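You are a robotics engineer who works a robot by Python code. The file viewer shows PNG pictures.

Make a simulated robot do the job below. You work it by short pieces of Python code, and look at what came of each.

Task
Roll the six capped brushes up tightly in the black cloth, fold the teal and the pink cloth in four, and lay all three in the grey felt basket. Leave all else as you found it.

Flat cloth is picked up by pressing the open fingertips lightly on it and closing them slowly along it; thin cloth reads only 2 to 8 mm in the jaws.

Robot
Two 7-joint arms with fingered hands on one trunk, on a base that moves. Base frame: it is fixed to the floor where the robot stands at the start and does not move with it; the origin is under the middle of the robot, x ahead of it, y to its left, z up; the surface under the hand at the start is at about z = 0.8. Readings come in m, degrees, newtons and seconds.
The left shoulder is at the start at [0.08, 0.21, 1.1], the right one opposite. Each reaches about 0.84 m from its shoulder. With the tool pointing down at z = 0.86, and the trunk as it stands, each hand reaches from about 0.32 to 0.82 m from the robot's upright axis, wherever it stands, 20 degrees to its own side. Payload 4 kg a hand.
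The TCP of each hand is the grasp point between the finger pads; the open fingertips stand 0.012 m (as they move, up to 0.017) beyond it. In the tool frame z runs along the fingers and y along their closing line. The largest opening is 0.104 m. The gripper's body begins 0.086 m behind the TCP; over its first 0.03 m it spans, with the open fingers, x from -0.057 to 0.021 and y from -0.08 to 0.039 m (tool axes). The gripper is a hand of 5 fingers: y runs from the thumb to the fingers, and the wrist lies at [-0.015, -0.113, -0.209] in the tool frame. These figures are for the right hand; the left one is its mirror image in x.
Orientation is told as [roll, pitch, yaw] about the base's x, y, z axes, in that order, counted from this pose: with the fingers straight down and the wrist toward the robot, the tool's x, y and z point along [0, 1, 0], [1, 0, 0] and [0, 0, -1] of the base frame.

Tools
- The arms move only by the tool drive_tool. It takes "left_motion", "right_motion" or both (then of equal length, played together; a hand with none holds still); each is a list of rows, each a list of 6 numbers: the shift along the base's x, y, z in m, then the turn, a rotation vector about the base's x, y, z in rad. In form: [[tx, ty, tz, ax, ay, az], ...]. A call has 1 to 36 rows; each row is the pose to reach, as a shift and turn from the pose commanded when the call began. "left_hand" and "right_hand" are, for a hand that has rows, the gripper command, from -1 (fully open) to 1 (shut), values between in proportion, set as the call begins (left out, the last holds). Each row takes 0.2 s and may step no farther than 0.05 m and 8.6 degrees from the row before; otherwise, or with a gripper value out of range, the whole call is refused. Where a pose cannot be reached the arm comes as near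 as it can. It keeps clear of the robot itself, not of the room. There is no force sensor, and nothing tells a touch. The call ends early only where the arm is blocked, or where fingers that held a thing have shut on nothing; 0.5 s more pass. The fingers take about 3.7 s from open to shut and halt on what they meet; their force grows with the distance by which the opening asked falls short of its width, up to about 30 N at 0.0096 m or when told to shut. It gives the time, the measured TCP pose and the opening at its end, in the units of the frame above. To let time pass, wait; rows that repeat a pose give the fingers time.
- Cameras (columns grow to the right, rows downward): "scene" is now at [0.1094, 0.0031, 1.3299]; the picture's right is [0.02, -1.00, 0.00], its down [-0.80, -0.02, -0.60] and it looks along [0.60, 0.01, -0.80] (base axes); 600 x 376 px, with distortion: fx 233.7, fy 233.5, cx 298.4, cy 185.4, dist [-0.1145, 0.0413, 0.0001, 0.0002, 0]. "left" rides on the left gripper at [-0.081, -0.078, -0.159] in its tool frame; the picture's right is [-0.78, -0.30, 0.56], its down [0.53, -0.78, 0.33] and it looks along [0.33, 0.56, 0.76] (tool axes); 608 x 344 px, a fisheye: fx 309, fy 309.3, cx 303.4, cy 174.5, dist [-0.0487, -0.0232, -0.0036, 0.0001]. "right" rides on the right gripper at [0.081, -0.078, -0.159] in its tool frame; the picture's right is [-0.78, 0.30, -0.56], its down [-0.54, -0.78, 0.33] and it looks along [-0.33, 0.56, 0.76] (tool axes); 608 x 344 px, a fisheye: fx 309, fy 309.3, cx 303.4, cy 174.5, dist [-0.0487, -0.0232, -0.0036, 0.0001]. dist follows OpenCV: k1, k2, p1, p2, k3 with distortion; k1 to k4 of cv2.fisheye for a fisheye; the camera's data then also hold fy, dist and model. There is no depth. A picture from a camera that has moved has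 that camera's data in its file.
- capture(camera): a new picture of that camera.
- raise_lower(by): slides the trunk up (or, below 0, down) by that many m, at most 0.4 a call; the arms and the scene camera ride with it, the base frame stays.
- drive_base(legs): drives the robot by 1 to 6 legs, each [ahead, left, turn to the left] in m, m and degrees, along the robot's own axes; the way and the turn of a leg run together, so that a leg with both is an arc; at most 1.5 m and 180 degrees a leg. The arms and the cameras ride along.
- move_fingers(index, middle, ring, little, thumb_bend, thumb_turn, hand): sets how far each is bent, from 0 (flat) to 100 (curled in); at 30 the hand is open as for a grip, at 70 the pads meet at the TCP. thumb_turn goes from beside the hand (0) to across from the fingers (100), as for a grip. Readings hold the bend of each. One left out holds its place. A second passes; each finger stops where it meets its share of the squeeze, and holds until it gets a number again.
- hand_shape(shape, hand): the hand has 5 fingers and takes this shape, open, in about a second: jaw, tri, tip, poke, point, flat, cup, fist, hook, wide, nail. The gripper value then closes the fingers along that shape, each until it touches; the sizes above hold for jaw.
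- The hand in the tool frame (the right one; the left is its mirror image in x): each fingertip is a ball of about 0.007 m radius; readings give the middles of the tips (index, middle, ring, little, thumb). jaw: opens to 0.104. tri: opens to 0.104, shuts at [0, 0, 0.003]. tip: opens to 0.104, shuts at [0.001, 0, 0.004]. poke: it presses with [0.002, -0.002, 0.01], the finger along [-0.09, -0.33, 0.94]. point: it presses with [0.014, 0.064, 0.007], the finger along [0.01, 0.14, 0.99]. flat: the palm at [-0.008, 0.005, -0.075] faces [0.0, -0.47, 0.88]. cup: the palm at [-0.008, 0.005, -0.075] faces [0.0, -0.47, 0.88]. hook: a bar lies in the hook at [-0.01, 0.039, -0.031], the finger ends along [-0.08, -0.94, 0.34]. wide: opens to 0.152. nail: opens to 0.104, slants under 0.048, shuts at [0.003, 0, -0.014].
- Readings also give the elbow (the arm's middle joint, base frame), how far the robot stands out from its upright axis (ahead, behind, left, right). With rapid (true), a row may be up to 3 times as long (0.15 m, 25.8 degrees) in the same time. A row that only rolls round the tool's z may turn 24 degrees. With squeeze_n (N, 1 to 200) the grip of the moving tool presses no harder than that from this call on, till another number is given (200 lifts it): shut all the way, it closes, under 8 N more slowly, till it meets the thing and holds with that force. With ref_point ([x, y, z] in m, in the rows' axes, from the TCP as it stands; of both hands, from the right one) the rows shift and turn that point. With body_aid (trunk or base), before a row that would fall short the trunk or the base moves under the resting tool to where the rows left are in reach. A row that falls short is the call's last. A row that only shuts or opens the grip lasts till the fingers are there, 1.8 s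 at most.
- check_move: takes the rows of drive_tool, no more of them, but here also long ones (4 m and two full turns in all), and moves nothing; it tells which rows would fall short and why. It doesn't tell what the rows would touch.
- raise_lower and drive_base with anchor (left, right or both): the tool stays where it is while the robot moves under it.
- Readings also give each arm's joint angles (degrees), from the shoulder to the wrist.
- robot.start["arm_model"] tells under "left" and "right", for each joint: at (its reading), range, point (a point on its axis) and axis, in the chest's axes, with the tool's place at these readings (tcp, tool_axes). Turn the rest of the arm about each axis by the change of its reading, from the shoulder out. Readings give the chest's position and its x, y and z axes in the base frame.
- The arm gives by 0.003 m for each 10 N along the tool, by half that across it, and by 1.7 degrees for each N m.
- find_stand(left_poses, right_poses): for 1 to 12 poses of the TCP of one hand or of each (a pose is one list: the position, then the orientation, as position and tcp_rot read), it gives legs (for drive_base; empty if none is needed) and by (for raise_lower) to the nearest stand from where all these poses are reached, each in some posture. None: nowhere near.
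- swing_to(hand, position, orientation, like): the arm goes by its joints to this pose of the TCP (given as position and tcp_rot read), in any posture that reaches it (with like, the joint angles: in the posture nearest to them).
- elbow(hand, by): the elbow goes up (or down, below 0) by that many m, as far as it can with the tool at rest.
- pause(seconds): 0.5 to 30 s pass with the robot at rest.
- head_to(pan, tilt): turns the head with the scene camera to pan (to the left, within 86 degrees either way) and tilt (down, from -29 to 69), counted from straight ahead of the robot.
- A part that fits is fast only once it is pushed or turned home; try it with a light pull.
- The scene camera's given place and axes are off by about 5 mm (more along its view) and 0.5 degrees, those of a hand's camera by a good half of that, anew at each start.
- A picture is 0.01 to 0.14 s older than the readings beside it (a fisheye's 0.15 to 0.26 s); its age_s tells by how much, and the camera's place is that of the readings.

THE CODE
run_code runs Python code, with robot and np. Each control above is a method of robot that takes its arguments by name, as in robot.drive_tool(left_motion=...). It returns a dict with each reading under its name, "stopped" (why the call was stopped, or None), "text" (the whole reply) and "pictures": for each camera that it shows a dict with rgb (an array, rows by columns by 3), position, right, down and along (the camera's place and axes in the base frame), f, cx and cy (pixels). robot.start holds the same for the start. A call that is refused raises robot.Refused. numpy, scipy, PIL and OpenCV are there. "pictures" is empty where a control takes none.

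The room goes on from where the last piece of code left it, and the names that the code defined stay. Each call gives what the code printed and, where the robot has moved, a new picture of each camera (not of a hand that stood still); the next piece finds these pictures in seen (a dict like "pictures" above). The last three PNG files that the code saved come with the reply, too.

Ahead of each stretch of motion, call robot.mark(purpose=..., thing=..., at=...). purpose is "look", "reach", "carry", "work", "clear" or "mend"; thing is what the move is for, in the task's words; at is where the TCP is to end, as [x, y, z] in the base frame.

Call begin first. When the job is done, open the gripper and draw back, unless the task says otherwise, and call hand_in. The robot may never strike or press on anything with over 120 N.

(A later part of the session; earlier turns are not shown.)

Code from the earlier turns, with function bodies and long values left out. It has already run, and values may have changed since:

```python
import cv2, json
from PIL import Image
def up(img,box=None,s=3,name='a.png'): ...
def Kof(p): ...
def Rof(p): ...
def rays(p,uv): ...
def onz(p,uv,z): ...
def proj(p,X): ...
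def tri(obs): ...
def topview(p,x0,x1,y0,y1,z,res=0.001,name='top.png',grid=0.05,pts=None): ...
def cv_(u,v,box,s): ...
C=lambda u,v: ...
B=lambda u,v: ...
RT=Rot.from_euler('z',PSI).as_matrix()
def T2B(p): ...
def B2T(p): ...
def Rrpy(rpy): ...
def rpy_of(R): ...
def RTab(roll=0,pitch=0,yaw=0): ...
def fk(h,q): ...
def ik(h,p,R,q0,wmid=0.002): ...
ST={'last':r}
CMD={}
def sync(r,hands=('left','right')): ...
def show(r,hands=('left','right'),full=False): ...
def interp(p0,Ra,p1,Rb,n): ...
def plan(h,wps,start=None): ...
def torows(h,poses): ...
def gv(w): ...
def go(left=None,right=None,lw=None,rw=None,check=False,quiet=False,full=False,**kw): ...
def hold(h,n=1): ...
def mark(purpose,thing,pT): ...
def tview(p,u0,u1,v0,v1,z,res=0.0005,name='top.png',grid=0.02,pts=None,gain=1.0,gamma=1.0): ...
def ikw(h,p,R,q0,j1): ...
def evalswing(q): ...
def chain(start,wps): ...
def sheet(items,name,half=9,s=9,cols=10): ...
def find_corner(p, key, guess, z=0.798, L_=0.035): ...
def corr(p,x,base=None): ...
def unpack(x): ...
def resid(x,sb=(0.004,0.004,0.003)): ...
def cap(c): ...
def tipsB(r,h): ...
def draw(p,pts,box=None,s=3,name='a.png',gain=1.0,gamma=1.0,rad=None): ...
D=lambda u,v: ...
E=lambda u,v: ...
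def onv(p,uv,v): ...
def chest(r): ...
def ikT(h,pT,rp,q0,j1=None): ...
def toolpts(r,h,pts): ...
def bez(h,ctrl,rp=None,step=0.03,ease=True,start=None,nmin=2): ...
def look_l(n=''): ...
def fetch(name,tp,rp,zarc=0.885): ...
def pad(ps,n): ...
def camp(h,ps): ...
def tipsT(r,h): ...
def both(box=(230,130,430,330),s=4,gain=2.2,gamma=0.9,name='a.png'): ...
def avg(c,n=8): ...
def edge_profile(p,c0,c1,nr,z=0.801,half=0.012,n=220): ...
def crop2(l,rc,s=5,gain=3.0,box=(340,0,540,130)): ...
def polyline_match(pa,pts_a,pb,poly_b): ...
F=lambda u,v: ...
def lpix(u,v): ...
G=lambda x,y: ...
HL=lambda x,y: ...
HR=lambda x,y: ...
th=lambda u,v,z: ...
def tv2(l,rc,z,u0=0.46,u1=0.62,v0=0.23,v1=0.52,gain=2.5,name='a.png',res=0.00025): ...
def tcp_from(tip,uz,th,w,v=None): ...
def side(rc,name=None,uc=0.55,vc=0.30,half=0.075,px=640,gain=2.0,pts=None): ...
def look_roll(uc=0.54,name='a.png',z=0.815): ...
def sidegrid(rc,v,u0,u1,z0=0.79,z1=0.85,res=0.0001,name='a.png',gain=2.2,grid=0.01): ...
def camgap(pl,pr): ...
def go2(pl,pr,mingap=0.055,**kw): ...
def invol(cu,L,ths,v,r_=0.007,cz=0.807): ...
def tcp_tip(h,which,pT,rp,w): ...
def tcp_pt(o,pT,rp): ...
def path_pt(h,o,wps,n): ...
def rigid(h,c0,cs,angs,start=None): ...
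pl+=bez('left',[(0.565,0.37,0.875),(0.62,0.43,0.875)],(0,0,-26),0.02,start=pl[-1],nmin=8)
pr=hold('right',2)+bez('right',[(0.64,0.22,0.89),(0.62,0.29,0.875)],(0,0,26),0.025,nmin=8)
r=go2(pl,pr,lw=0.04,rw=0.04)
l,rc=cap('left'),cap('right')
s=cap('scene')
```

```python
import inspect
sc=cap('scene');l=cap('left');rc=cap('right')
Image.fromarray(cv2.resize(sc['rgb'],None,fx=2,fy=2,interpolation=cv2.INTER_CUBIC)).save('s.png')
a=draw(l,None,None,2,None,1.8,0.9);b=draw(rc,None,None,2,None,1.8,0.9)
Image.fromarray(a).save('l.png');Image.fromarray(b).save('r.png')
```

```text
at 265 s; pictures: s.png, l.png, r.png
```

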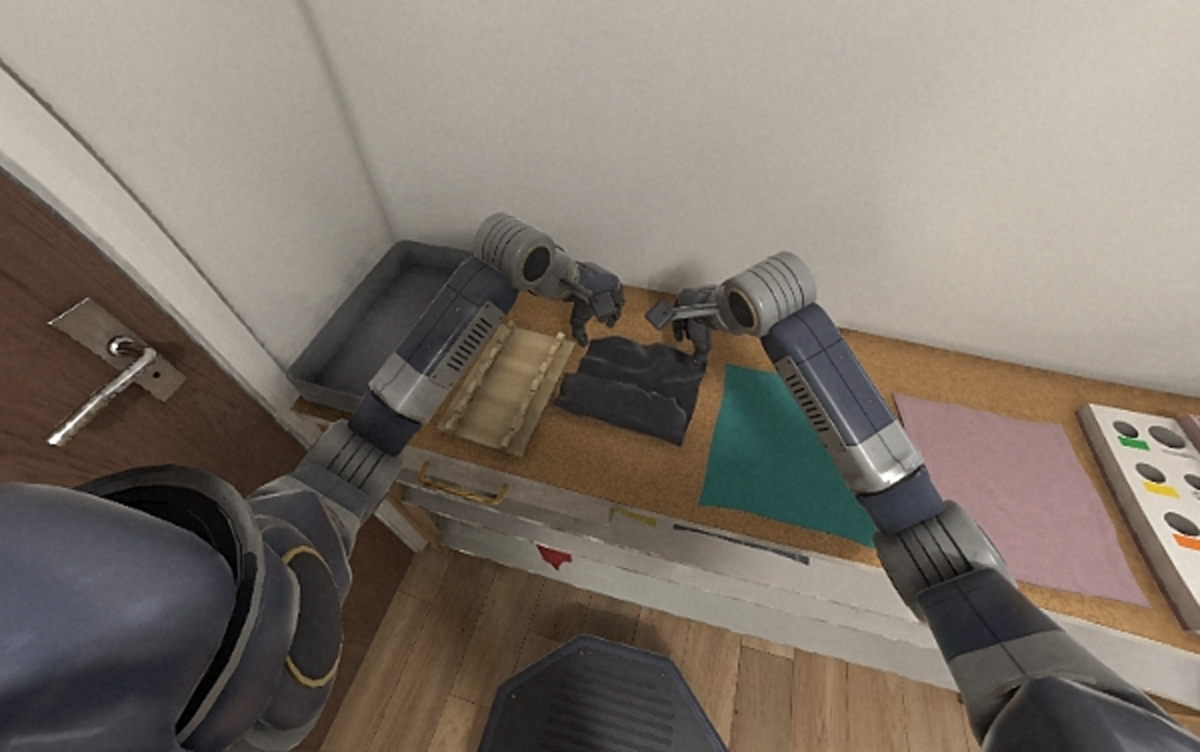

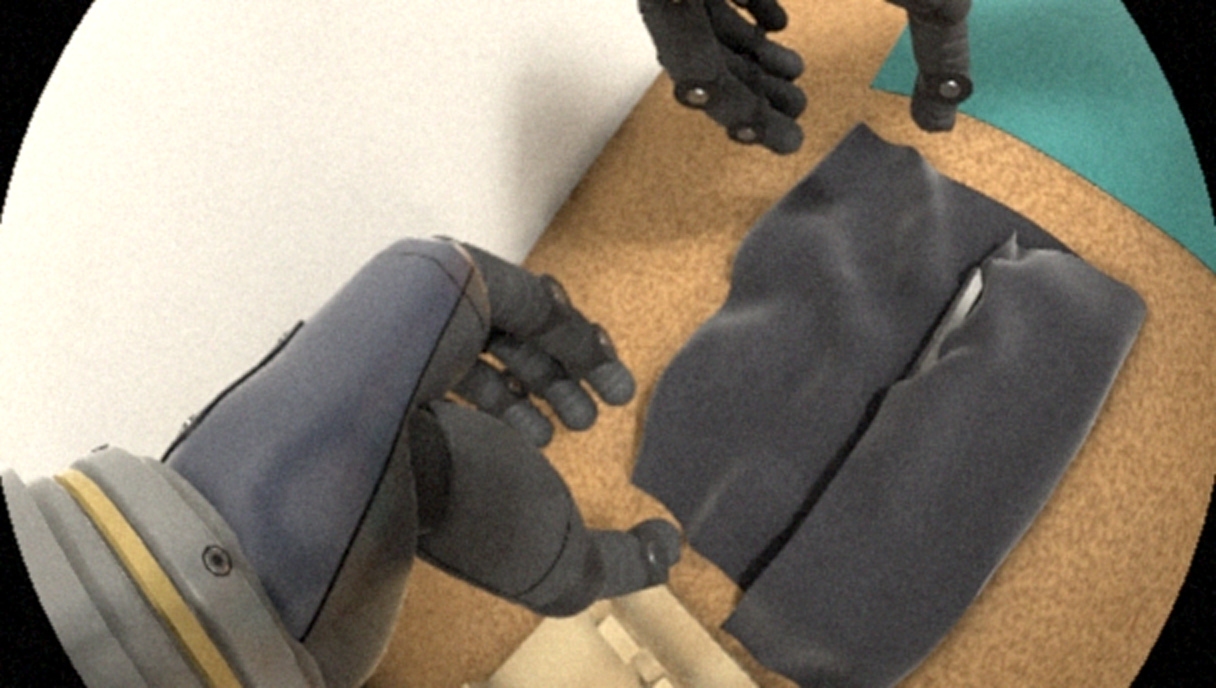

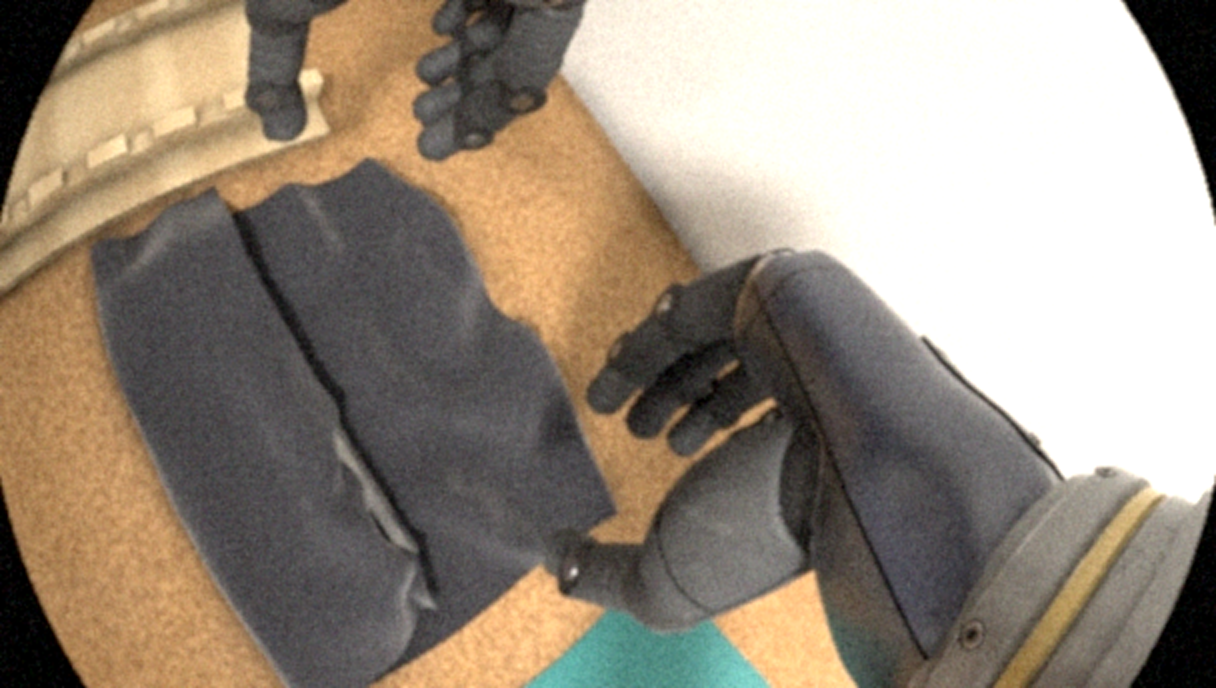

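```python
tview(l,0.47,0.70,0.23,0.50,0.808,0.0003,'a.png',0.02,gain=2.2)
tview(rc,0.47,0.70,0.23,0.50,0.808,0.0003,'b.png',0.02,gain=2.2)
r=ST['last'];show(r,full=True)
print(B2T(l['position']),B2T(rc['position']))
```

```text
t 265.2 stopped: None
  left T [0.6197 0.4303 0.8741] rpy [  0.1   0.  -25.7] w 0.0386 err mm [-0.3  0.3 -0.9] q [33.8, 46.3, -51.8, 88.1, 38.6, -78.0, 0.0] elb [0.29 0.62 0.94]
    tips [[-0.0061, 0.0274, 0.0045], [0.0113, 0.0263, 0.0043], [0.0286, 0.0283, -0.0003], [0.043, 0.03, -0.0117], [-0.0003, -0.0276, 0.0032]] [55.0, 55.0, 54.0, 55.0, 56.0, 100.0]
  right T [0.6198 0.2893 0.8751] rpy [-0.2  0.2 25.9] w 0.0396 err mm [-0.2 -0.7  0.1] q [9.0, 49.9, -50.2, 81.0, 26.7, -77.7, 19.5] elb [0.34 0.02 0.96]
    tips [[0.0064, 0.0267, 0.0041], [-0.0115, 0.027, 0.004], [-0.0263, 0.0273, -0.0001], [-0.0429, 0.0288, -0.0119], [-0.0004, -0.0283, 0.0027]] [55.0, 55.0, 55.0, 55.0, 55.0, 100.0]
[0.5162 0.3915 1.0302] [0.5143 0.3309 1.0297]
at 265 s; pictures: a.png, b.png
```

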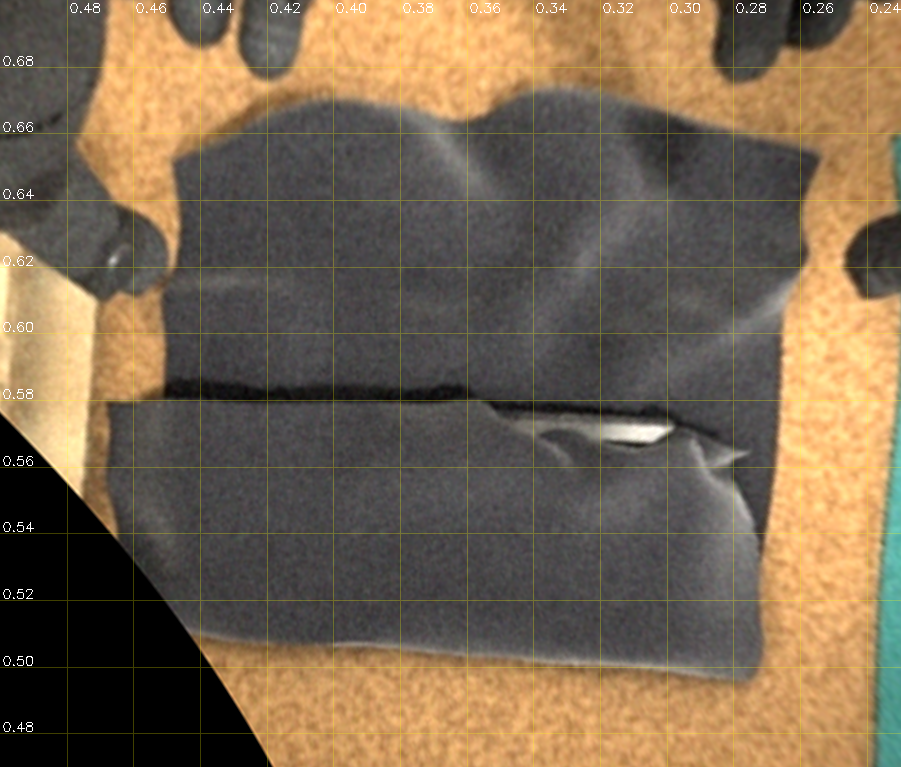

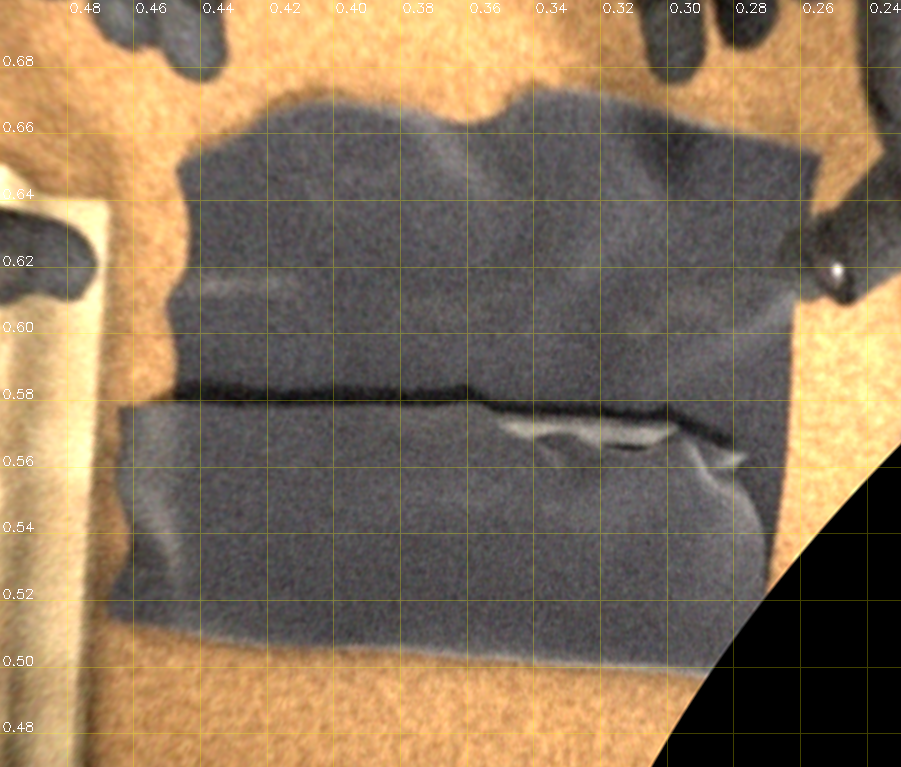

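```python
mark('reach','black cloth',(0.656,0.297,0.8105))
pr=bez('right',[(0.650,0.292,0.87),(0.656,0.297,0.85),(0.656,0.297,0.816)],(0,0,0),step=0.022,nmin=5)
pr+=plan('right',[((0.656,0.297,0.8105),None,0.003)],start=pr[-1])
pl=bez('left',[(0.58,0.455,0.878),(0.545,0.455,0.87)],(0,-1.5,-3),step=0.03,nmin=5)
r=go2(pl,pr,lw=0.088,rw=0.036,full=True)
print(tipsT(r,'right'))
l,rc=both(box=(200,100,440,340),s=3)
```

```text
cam gap 0.059 5 7 every row is in reach
t 267.1 stopped: None
  left T [0.5441 0.455  0.8689] rpy [-0.2 -1.4 -3.1] w 0.0897 err mm [-0.9  0.  -1.1] q [43.0, 30.8, -57.5, 109.9, 15.8, -87.7, 21.0] elb [0.22 0.6  0.9 ]
    tips [[-0.0065, 0.0506, 0.0039], [0.0114, 0.0514, 0.004], [0.0278, 0.0503, 0.001], [0.0423, 0.0485, -0.0146], [0.0, -0.0531, 0.0033]] [36.0, 36.0, 36.0, 39.0, 35.0, 98.0]
  right T [0.6558 0.2973 0.8124] rpy [-0.   0.1 -0. ] w 0.0362 err mm [-0.2  0.3  1.9] q [-1.8, 49.2, -48.9, 65.1, 8.6, -74.4, 47.7] elb [0.35 0.06 0.95]
    tips [[0.0057, 0.0246, 0.005], [-0.0114, 0.025, 0.0036], [-0.0276, 0.0264, 0.0], [-0.0431, 0.0282, -0.0125], [-0.0006, -0.0257, 0.0035]] [56.0, 56.0, 56.0, 56.0, 57.0, 100.0]
[[0.6804 0.303  0.8074]
 [0.6808 0.2859 0.8088]
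 [0.6822 0.2697 0.8124]
 [0.684  0.2542 0.8249]
 [0.6301 0.2967 0.8089]]
at 267 s; pictures: scene, right, left, a.png
```

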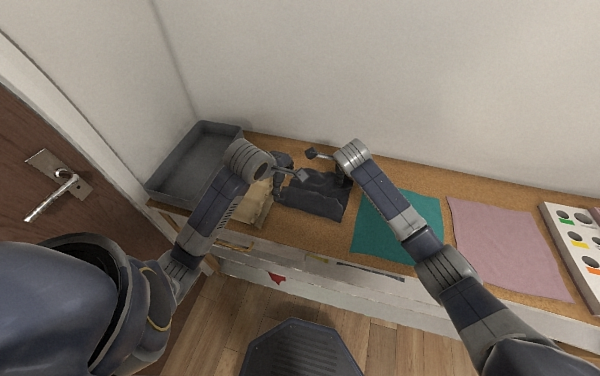

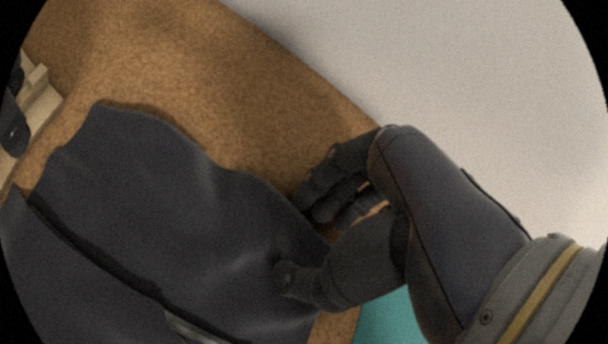

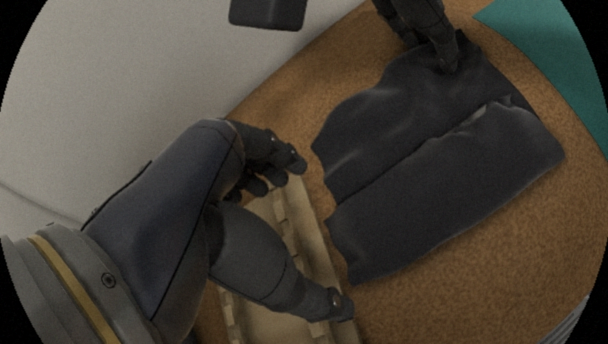

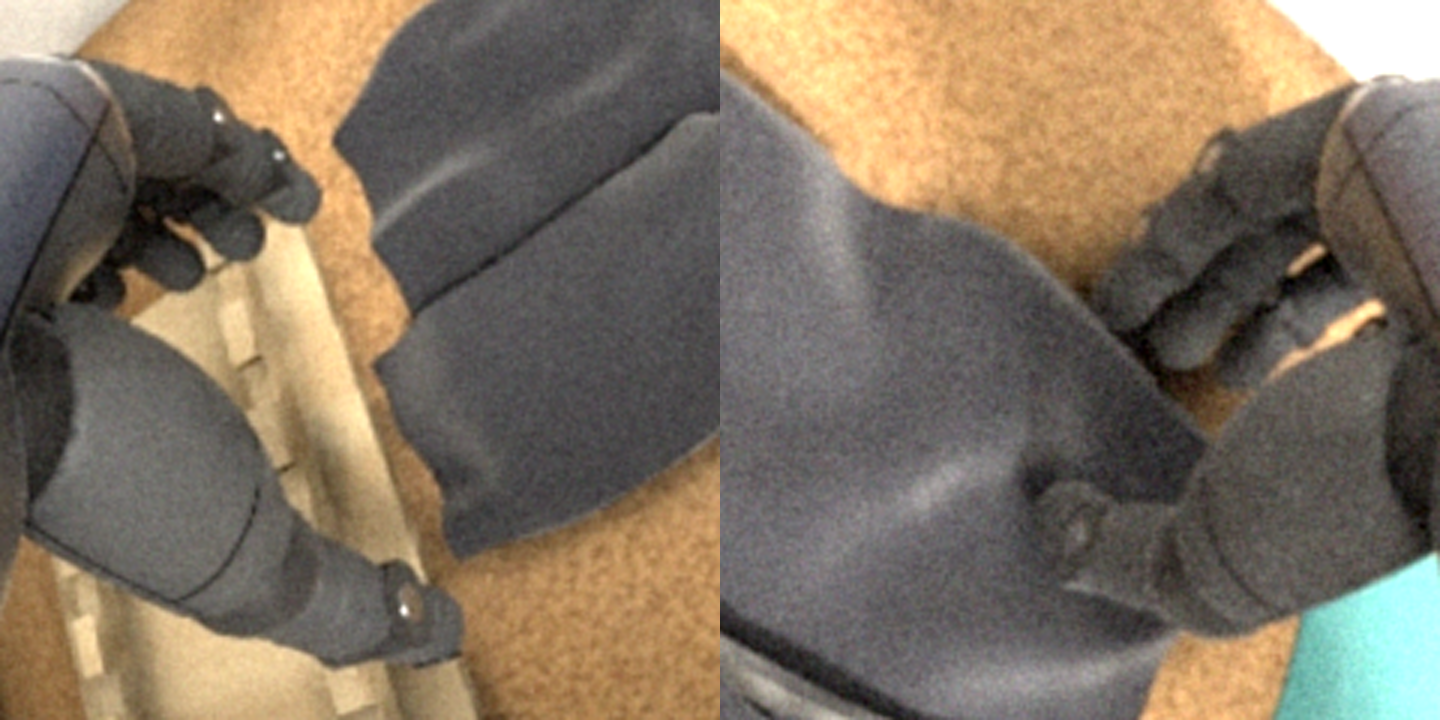

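```python
print(ST['last']['time_s'], B2T(CMD['right'][0]), B2T(CMD['left'][0]))
mark('work','black cloth',(0.638,0.297,0.811))
pr=plan('right',[((0.638,0.297,0.811),None,0.0027)])
pr+=[pr[-1]]*2
r=go(right=pr,rw=0.0,squeeze_n=16,full=True)
pr=bez('right',[(0.638,0.297,0.822),(0.637,0.297,0.826)],(28,0,0),step=0.006,nmin=4)
print(RT.T@pr[-1][1], B2T(camp('right',pr)[-1]))
go(right=pr,check=True)
l,rc=both(box=(200,100,440,340),s=3)
```

```text
267.1 [0.656  0.297  0.8105] [0.545 0.455 0.87 ]
t 269.4 stopped: None
  right T [0.6394 0.2972 0.8138] rpy [ 0.  -0.2 -0. ] w 0.0 err mm [1.4 0.2 2.8] q [-0.7, 46.8, -49.6, 69.9, 6.9, -76.7, 48.6] elb [0.34 0.06 0.94]
    tips [[0.0062, 0.0057, 0.0049], [-0.0116, 0.0024, 0.004], [-0.0265, 0.0001, 0.0013], [-0.0433, 0.0027, -0.0119], [-0.0006, -0.0085, 0.0038]] [68.0, 71.0, 72.0, 72.0, 70.0, 100.0]
[[-0.      1.      0.    ]
 [ 0.8829  0.      0.4695]
 [ 0.4695 -0.     -0.8829]] [0.559  0.2939 1.0044]
5 rows every row is in reach
right fingertips at the last pose, as now bent (base frame): [[0.676, 0.222, 0.825], [0.671, 0.208, 0.817], [0.666, 0.192, 0.813], [0.665, 0.172, 0.817], [0.661, 0.217, 0.822]]
at 269 s; pictures: scene, right, a.png
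```

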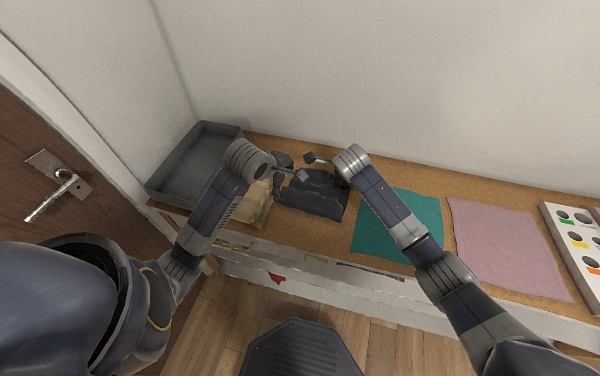

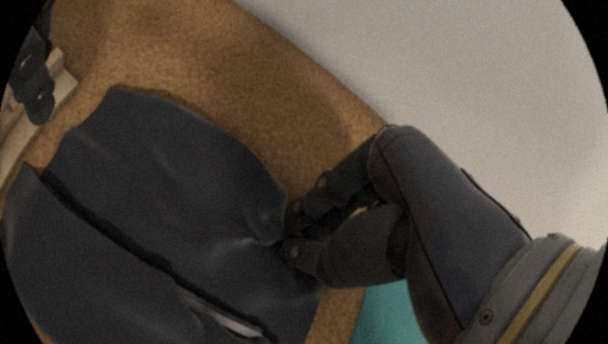

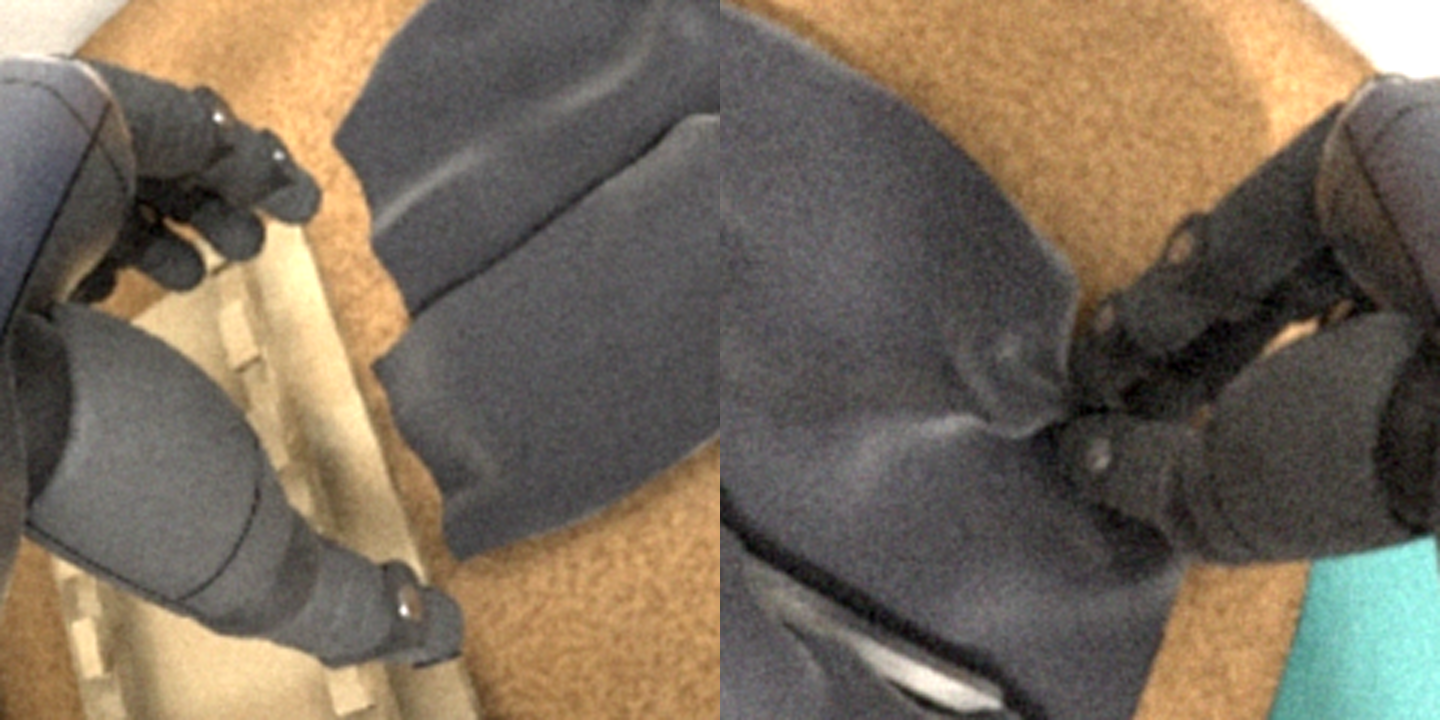

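```python
mark('reach','six brushes in the black cloth',(0.5475,0.372,0.835))
pl=hold('left',2)+bez('left',[(0.546,0.40,0.87),(0.5475,0.372,0.86),(0.5475,0.372,0.838)],(0,-1.5,-3),step=0.028,nmin=5)
r=go2(pl,pr,full=True)
print(tipsT(r,'left'))
l,rc=both(box=(160,100,440,340),s=3)
```

```text
cam gap 0.098 7 5 every row is in reach
t 271.4 stopped: None
  left T [0.5471 0.3709 0.8372] rpy [-0.1 -1.4 -3.1] w 0.0897 err mm [-0.4 -1.1 -0.8] q [28.7, 29.9, -60.4, 104.0, 6.2, -85.1, 34.0] elb [0.24 0.57 0.9 ]
    tips [[-0.0065, 0.0506, 0.0039], [0.0114, 0.0514, 0.004], [0.0278, 0.0503, 0.001], [0.0432, 0.0507, -0.0161], [0.0, -0.0531, 0.0033]] [36.0, 36.0, 36.0, 37.0, 35.0, 98.0]
  right T [0.6373 0.2963 0.8257] rpy [27.6 -0.1 -0.1] w 0.0 err mm [ 0.3 -0.7 -0.3] q [11.2, 35.9, -42.6, 78.8, 23.1, -60.3, 42.5] elb [0.29 0.02 0.91]
    tips [[0.0075, 0.0058, 0.005], [-0.0126, 0.0008, 0.0054], [-0.0265, 0.0001, 0.0013], [-0.043, 0.0009, -0.0122], [-0.0001, -0.005, 0.0041]] [67.0, 71.0, 72.0, 72.0, 70.0, 100.0]
[[0.5973 0.3616 0.8345]
 [0.5991 0.3795 0.8344]
 [0.5988 0.3959 0.8374]
 [0.5996 0.4113 0.8545]
 [0.4941 0.3737 0.8326]]
at 271 s; pictures: scene, right, left, a.png
```

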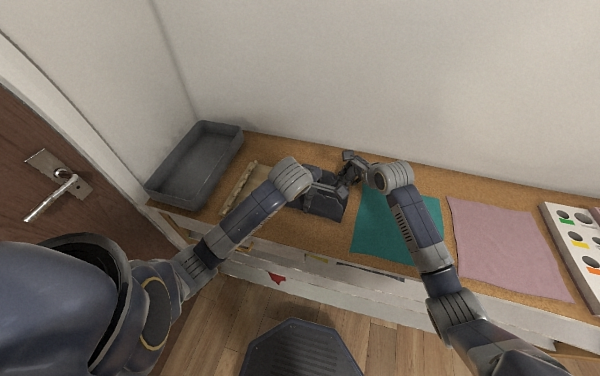

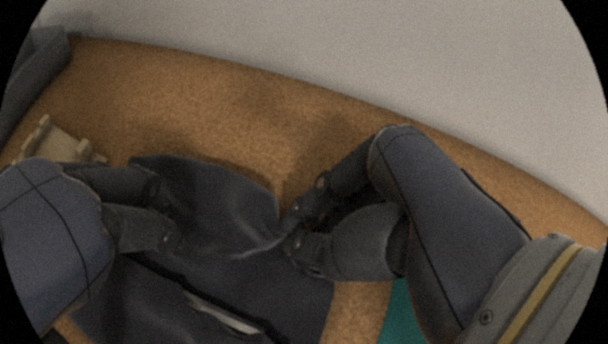

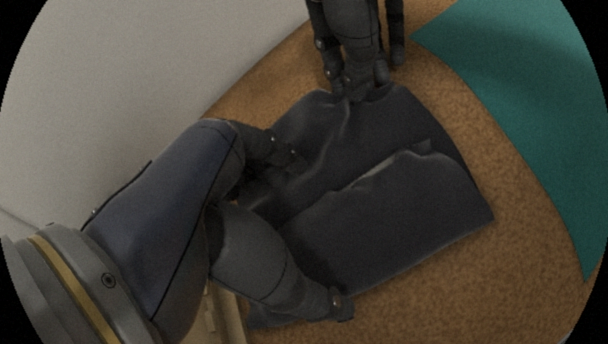

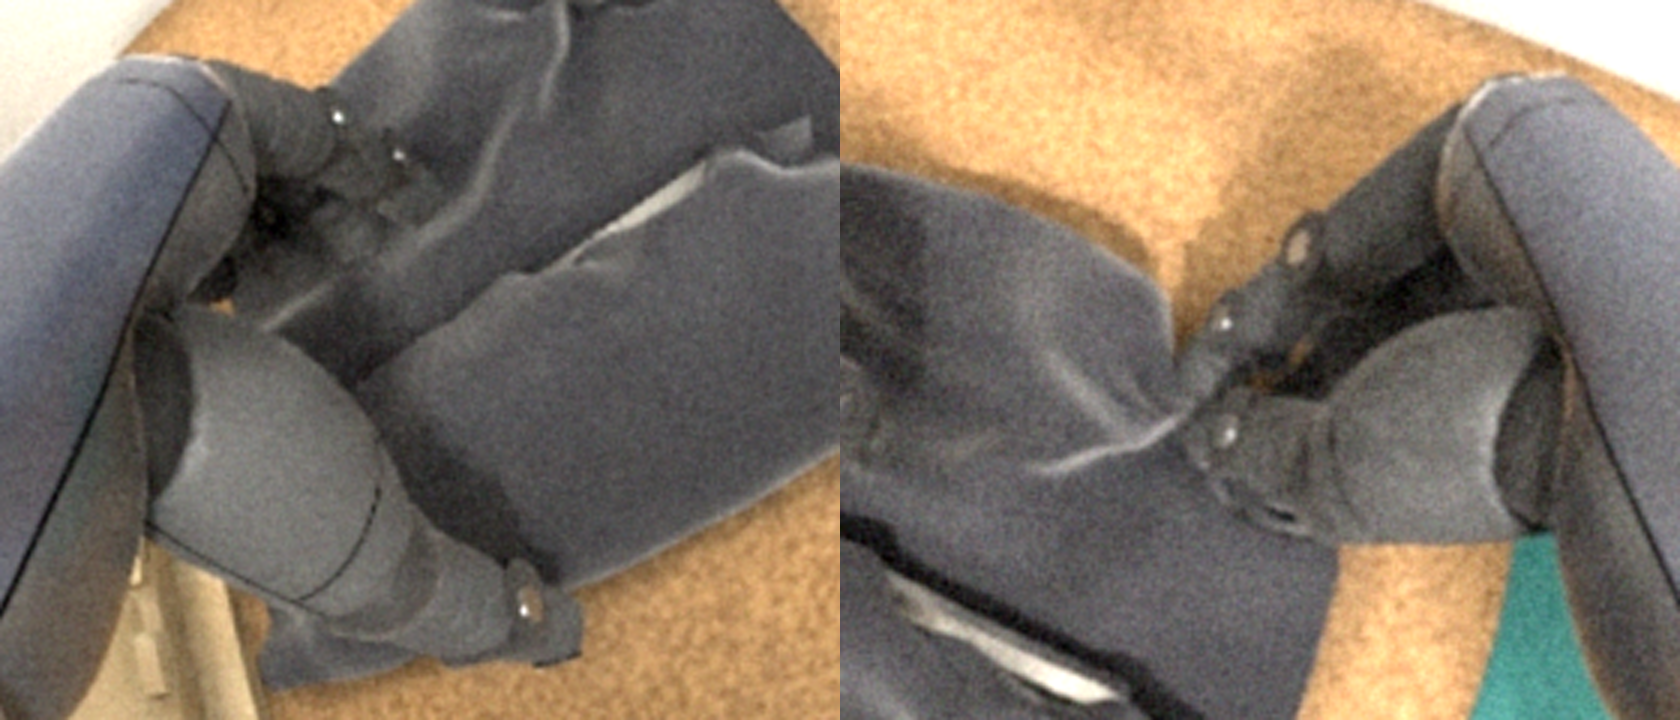

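```python
mark('work','six brushes in the black cloth',(0.530,0.372,0.812))
pl=plan('left',[((0.5475,0.372,0.818),None,0.01),((0.5475,0.372,0.812),None,0.006)])
r=go(left=pl,quiet=True)
show(r,('left',))
pl=hold('left',1)+plan('left',[((0.530,0.372,0.812),None,0.0026)])
pl+=[pl[-1]]
r=go(left=pl,lw=0.046,squeeze_n=12,full=True)
print(tipsT(r,'left'))
l,rc=both(box=(160,100,480,340),s=3)
```

```text
t 272.3 stopped: None
  left T [0.547  0.3715 0.811 ] rpy [-0.1 -1.4 -3.1] w 0.0897 err mm [-0.5 -0.5 -1. ] q [31.3, 26.6, -63.2, 101.7, 3.9, -80.2, 33.5] elb [0.22 0.57 0.89]
t 275.1 stopped: None
  left T [0.5296 0.3714 0.8115] rpy [-0.1 -1.4 -3.1] w 0.0614 err mm [-0.4 -0.6 -0.5] q [33.5, 23.1, -64.7, 105.3, 1.5, -81.4, 32.3] elb [0.2  0.56 0.88]
    tips [[-0.0056, 0.0371, 0.0043], [0.0112, 0.0355, 0.0045], [0.0269, 0.0329, 0.0002], [0.0419, 0.0321, -0.0117], [-0.0011, -0.0406, 0.0031]] [47.0, 48.0, 50.0, 53.0, 45.0, 99.0]
[[0.5664 0.3638 0.8081]
 [0.5657 0.3807 0.8078]
 [0.5639 0.3965 0.8121]
 [0.5636 0.4115 0.8239]
 [0.489  0.3725 0.8074]]
at 275 s; pictures: scene, left, a.png
```

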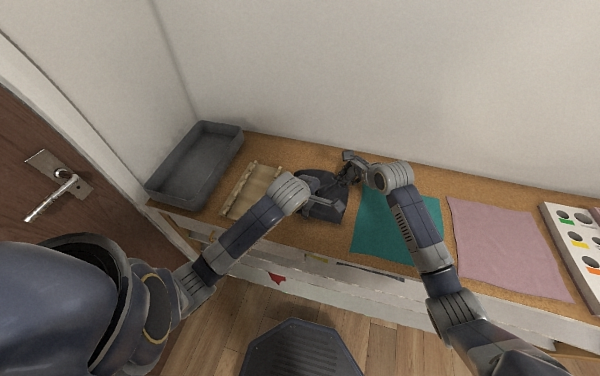

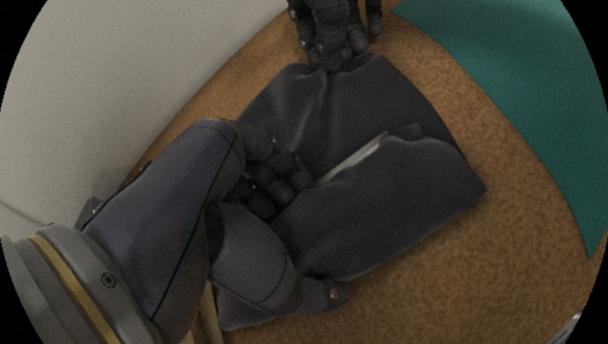

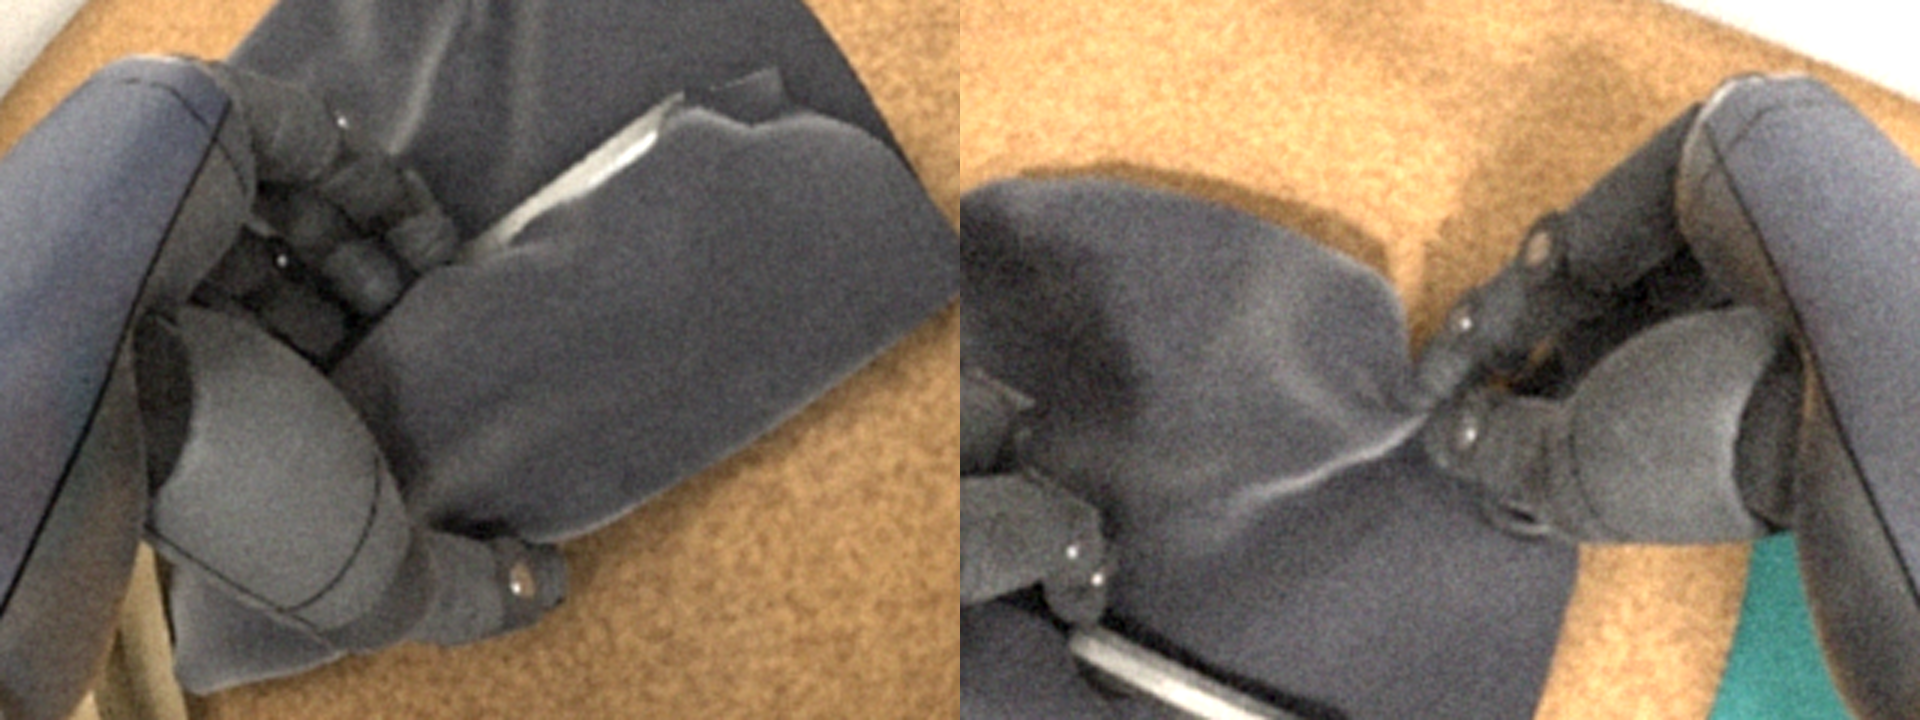

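```python
tview(l,0.47,0.68,0.24,0.48,0.81,0.0003,'a.png',0.02,gain=2.4)
draw(rc,None,(0,170,360,344),4,'b.png',2.6,0.9)
sc=cap('scene');draw(sc,None,(270,140,390,240),8,'c.png',1.6,0.9);print(r['text'])
```

```text
time_s: 275.1
left_position: [0.5714, 0.3031, 0.8115]
left_tcp_rot: [-0.1, -1.4, -10.2]
left_grip_width: 0.0614
left_shape: jaw
left_bend: [47.0, 48.0, 50.0, 53.0, 45.0, 99.0]
left_fingertips: [[-0.0056, 0.0371, 0.0043], [0.0112, 0.0355, 0.0045], [0.0269, 0.0329, 0.0002], [0.0419, 0.0321, -0.0117], [-0.0011, -0.0406, 0.0031]]
left_joint angles: [33.5, 23.1, -64.7, 105.3, 1.5, -81.4, 32.3]
left_elbow: [0.273, 0.535, 0.881]
right_position: [0.669, 0.2152, 0.826]
right_tcp_rot: [27.6, -0.1, -7.2]
right_grip_width: 0.0
right_shape: jaw
right_bend: [67.0, 71.0, 72.0, 72.0, 70.0, 100.0]
right_fingertips: [[0.0075, 0.0058, 0.005], [-0.0126, 0.0008, 0.0054], [-0.0265, 0.0001, 0.0013], [-0.043, 0.0009, -0.0122], [-0.0001, -0.005, 0.0041]]
right_joint angles: [11.2, 35.9, -42.6, 78.8, 23.1, -60.2, 42.5]
right_elbow: [0.287, -0.011, 0.908]
left joints allow a turn about the tool's z of: [210.0, -60.0]
trunk travel left (down, up): [-0.535, 0.305]
robot x, y, heading: [0.0836, 0.2717, -6.7]
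stands out: [0.63, 0.27, 0.36, 0.32]
chest position: [0.0828, 0.2701, 1.16]
chest axes: [[0.9933, -0.1153, -0.0025], [0.1153, 0.9933, -0.0001], [0.0025, -0.0002, 1.0]]
head pan, tilt: [15.0, 52.1]
at 275 s; pictures: a.png, b.png, c.png
```

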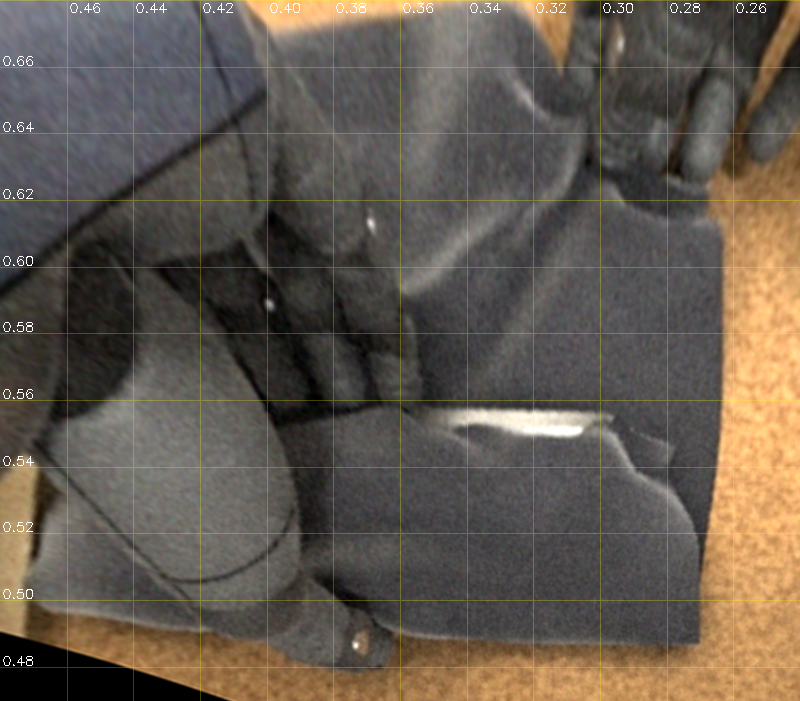

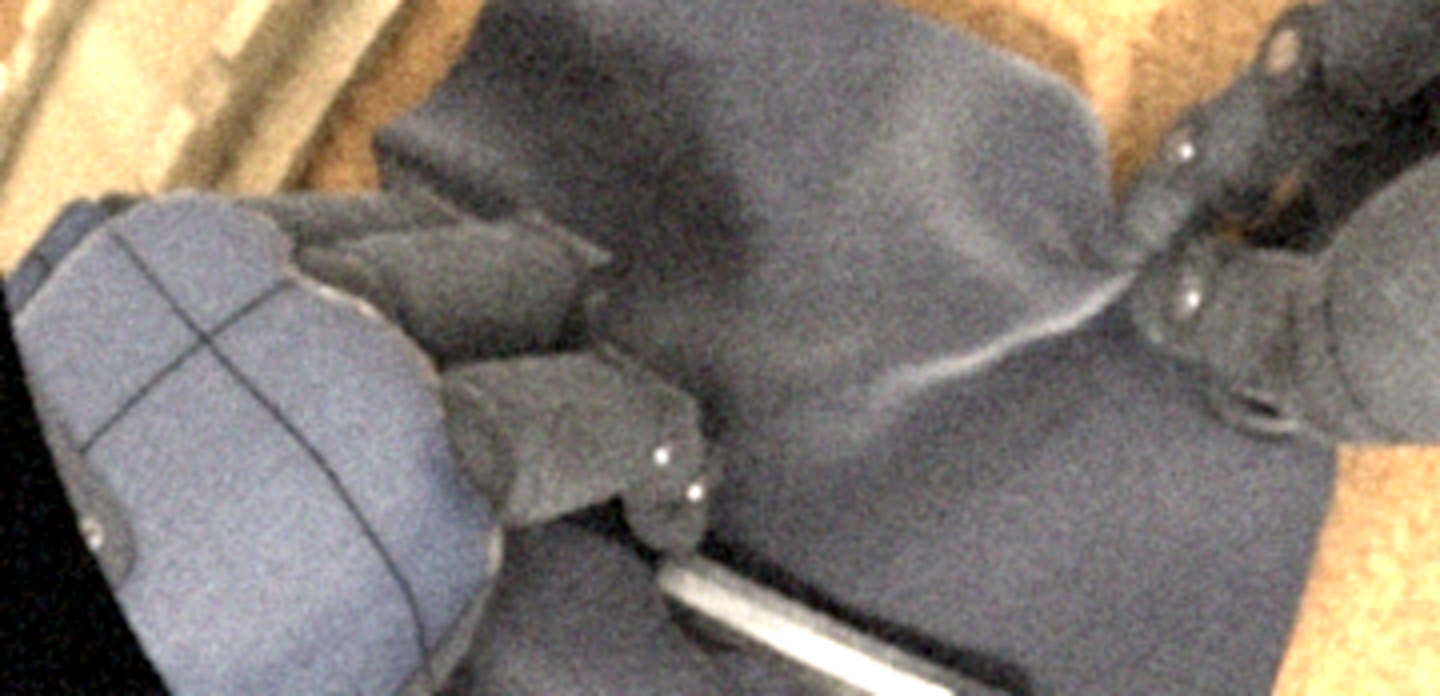

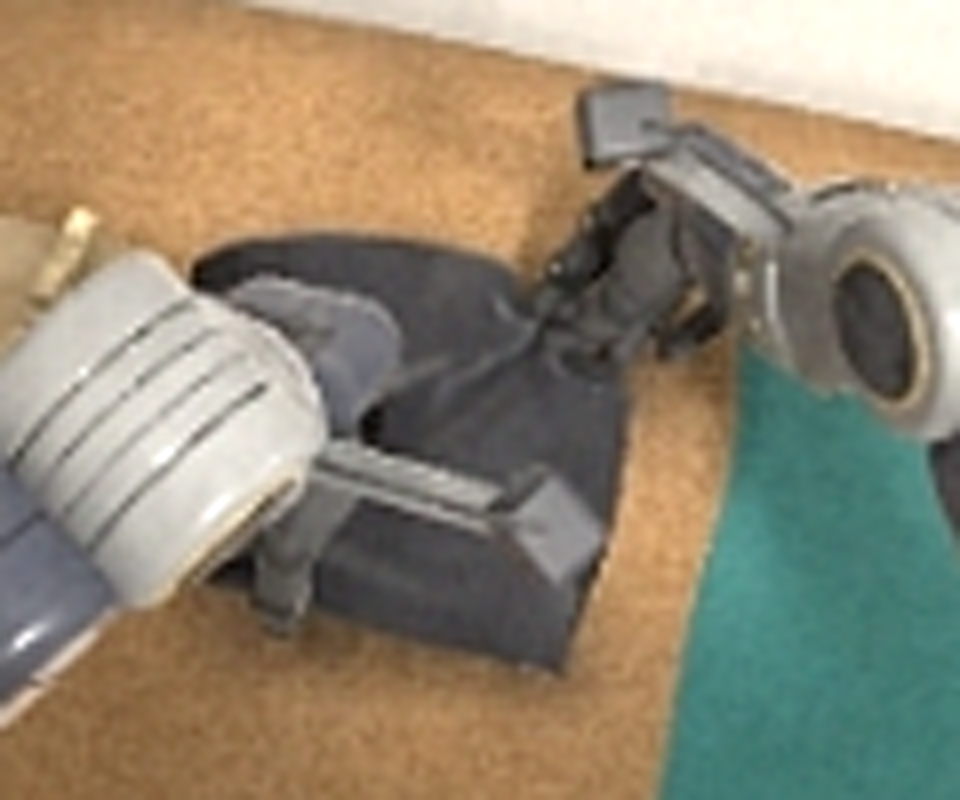

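```python
mark('work','six brushes in the black cloth',(0.530,0.372,0.827))
r=go(left=plan('left',[((0.530,0.372,0.8125),None,0.01),((0.530,0.372,0.817),(0,-0.5,-1),0.01)]),lw=0.068)
r=go(left=hold('left',2),lw=0.03,squeeze_n=4)
print(tipsT(r,'left'))
r=go(left=plan('left',[((0.530,0.372,0.826),None,0.0022)]),full=True)
print(tipsT(r,'left'))
l,rc=both(box=(160,100,480,340),s=3)
```

```text
t 276.3 stopped: None
  left T [0.5294 0.3714 0.8162] rpy [ 0.1 -0.4 -0.8] w 0.0685 err mm [-0.6 -0.6 -0.8] q [31.0, 24.9, -63.5, 105.1, 1.4, -84.5, 35.5] elb [0.22 0.57 0.88]
t 277.3 stopped: None
  left T [0.5301 0.3716 0.8186] rpy [ 0.1 -0.9 -0.9] w 0.0562 err mm [ 0.1 -0.4  1.6] q [31.0, 25.0, -63.4, 105.3, 1.2, -84.4, 35.5] elb [0.22 0.57 0.88]
[[0.5647 0.3655 0.8142]
 [0.565  0.3813 0.8151]
 [0.56   0.3994 0.8188]
 [0.5611 0.4146 0.8314]
 [0.4928 0.3727 0.8153]]
t 278.8 stopped: None
  left T [0.5291 0.3715 0.8246] rpy [ 0.  -0.3 -0.9] w 0.0354 err mm [-0.9 -0.5 -1.4] q [30.2, 26.0, -62.6, 105.8, 2.5, -86.1, 35.6] elb [0.22 0.57 0.89]
    tips [[-0.0058, 0.024, 0.0047], [0.0109, 0.0248, 0.0036], [0.0267, 0.0225, 0.0002], [0.042, 0.023, -0.0115], [-0.0008, -0.0249, 0.0032]] [57.0, 56.0, 59.0, 59.0, 56.0, 100.0]
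[[0.5531 0.3653 0.82  ]
 [0.5541 0.382  0.8211]
 [0.5521 0.3978 0.8245]
 [0.5527 0.4131 0.8362]
 [0.5043 0.371  0.8213]]
at 279 s; pictures: scene, left, a.png
```

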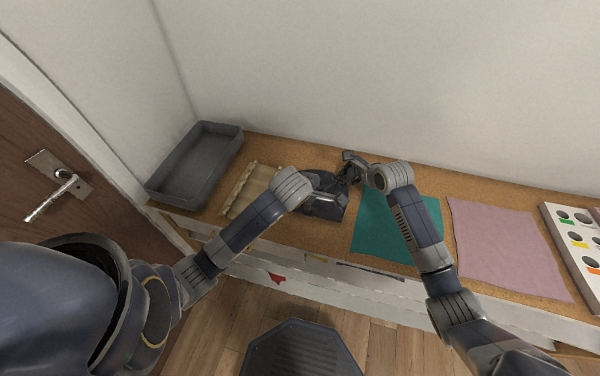

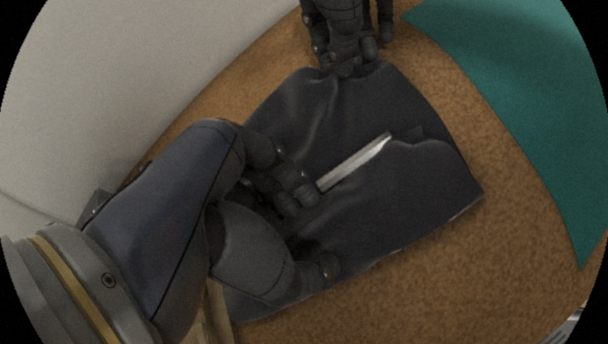

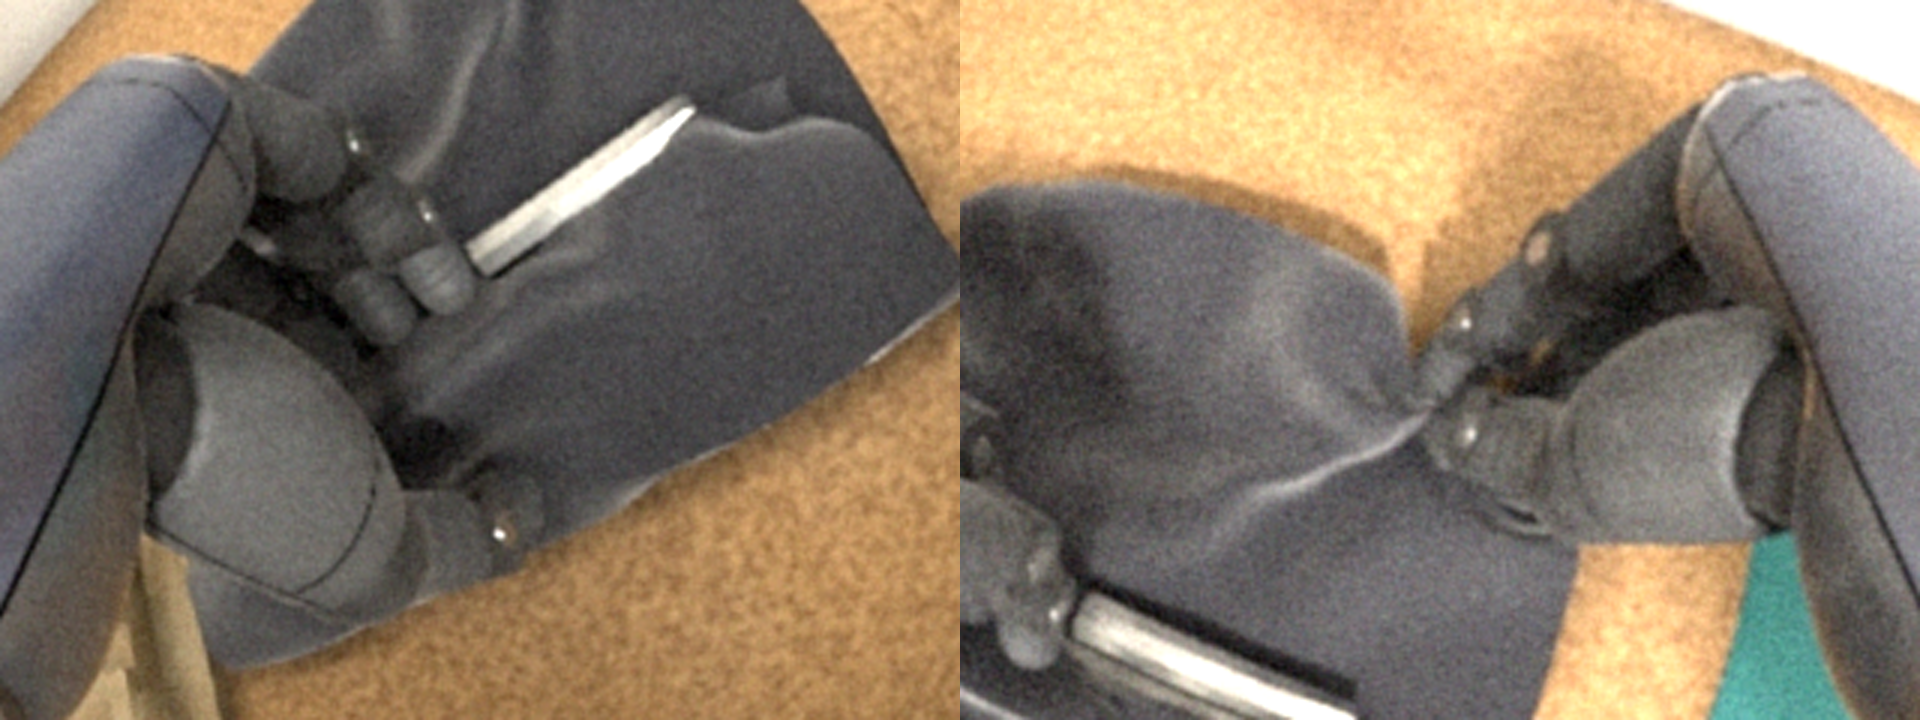

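```python
tview(l,0.47,0.68,0.24,0.48,0.81,0.0003,'a.png',0.02,gain=2.4)
draw(l,None,(330,110,500,270),6,'b.png',2.6,0.9)
```

```text
at 279 s; pictures: a.png, b.png
```

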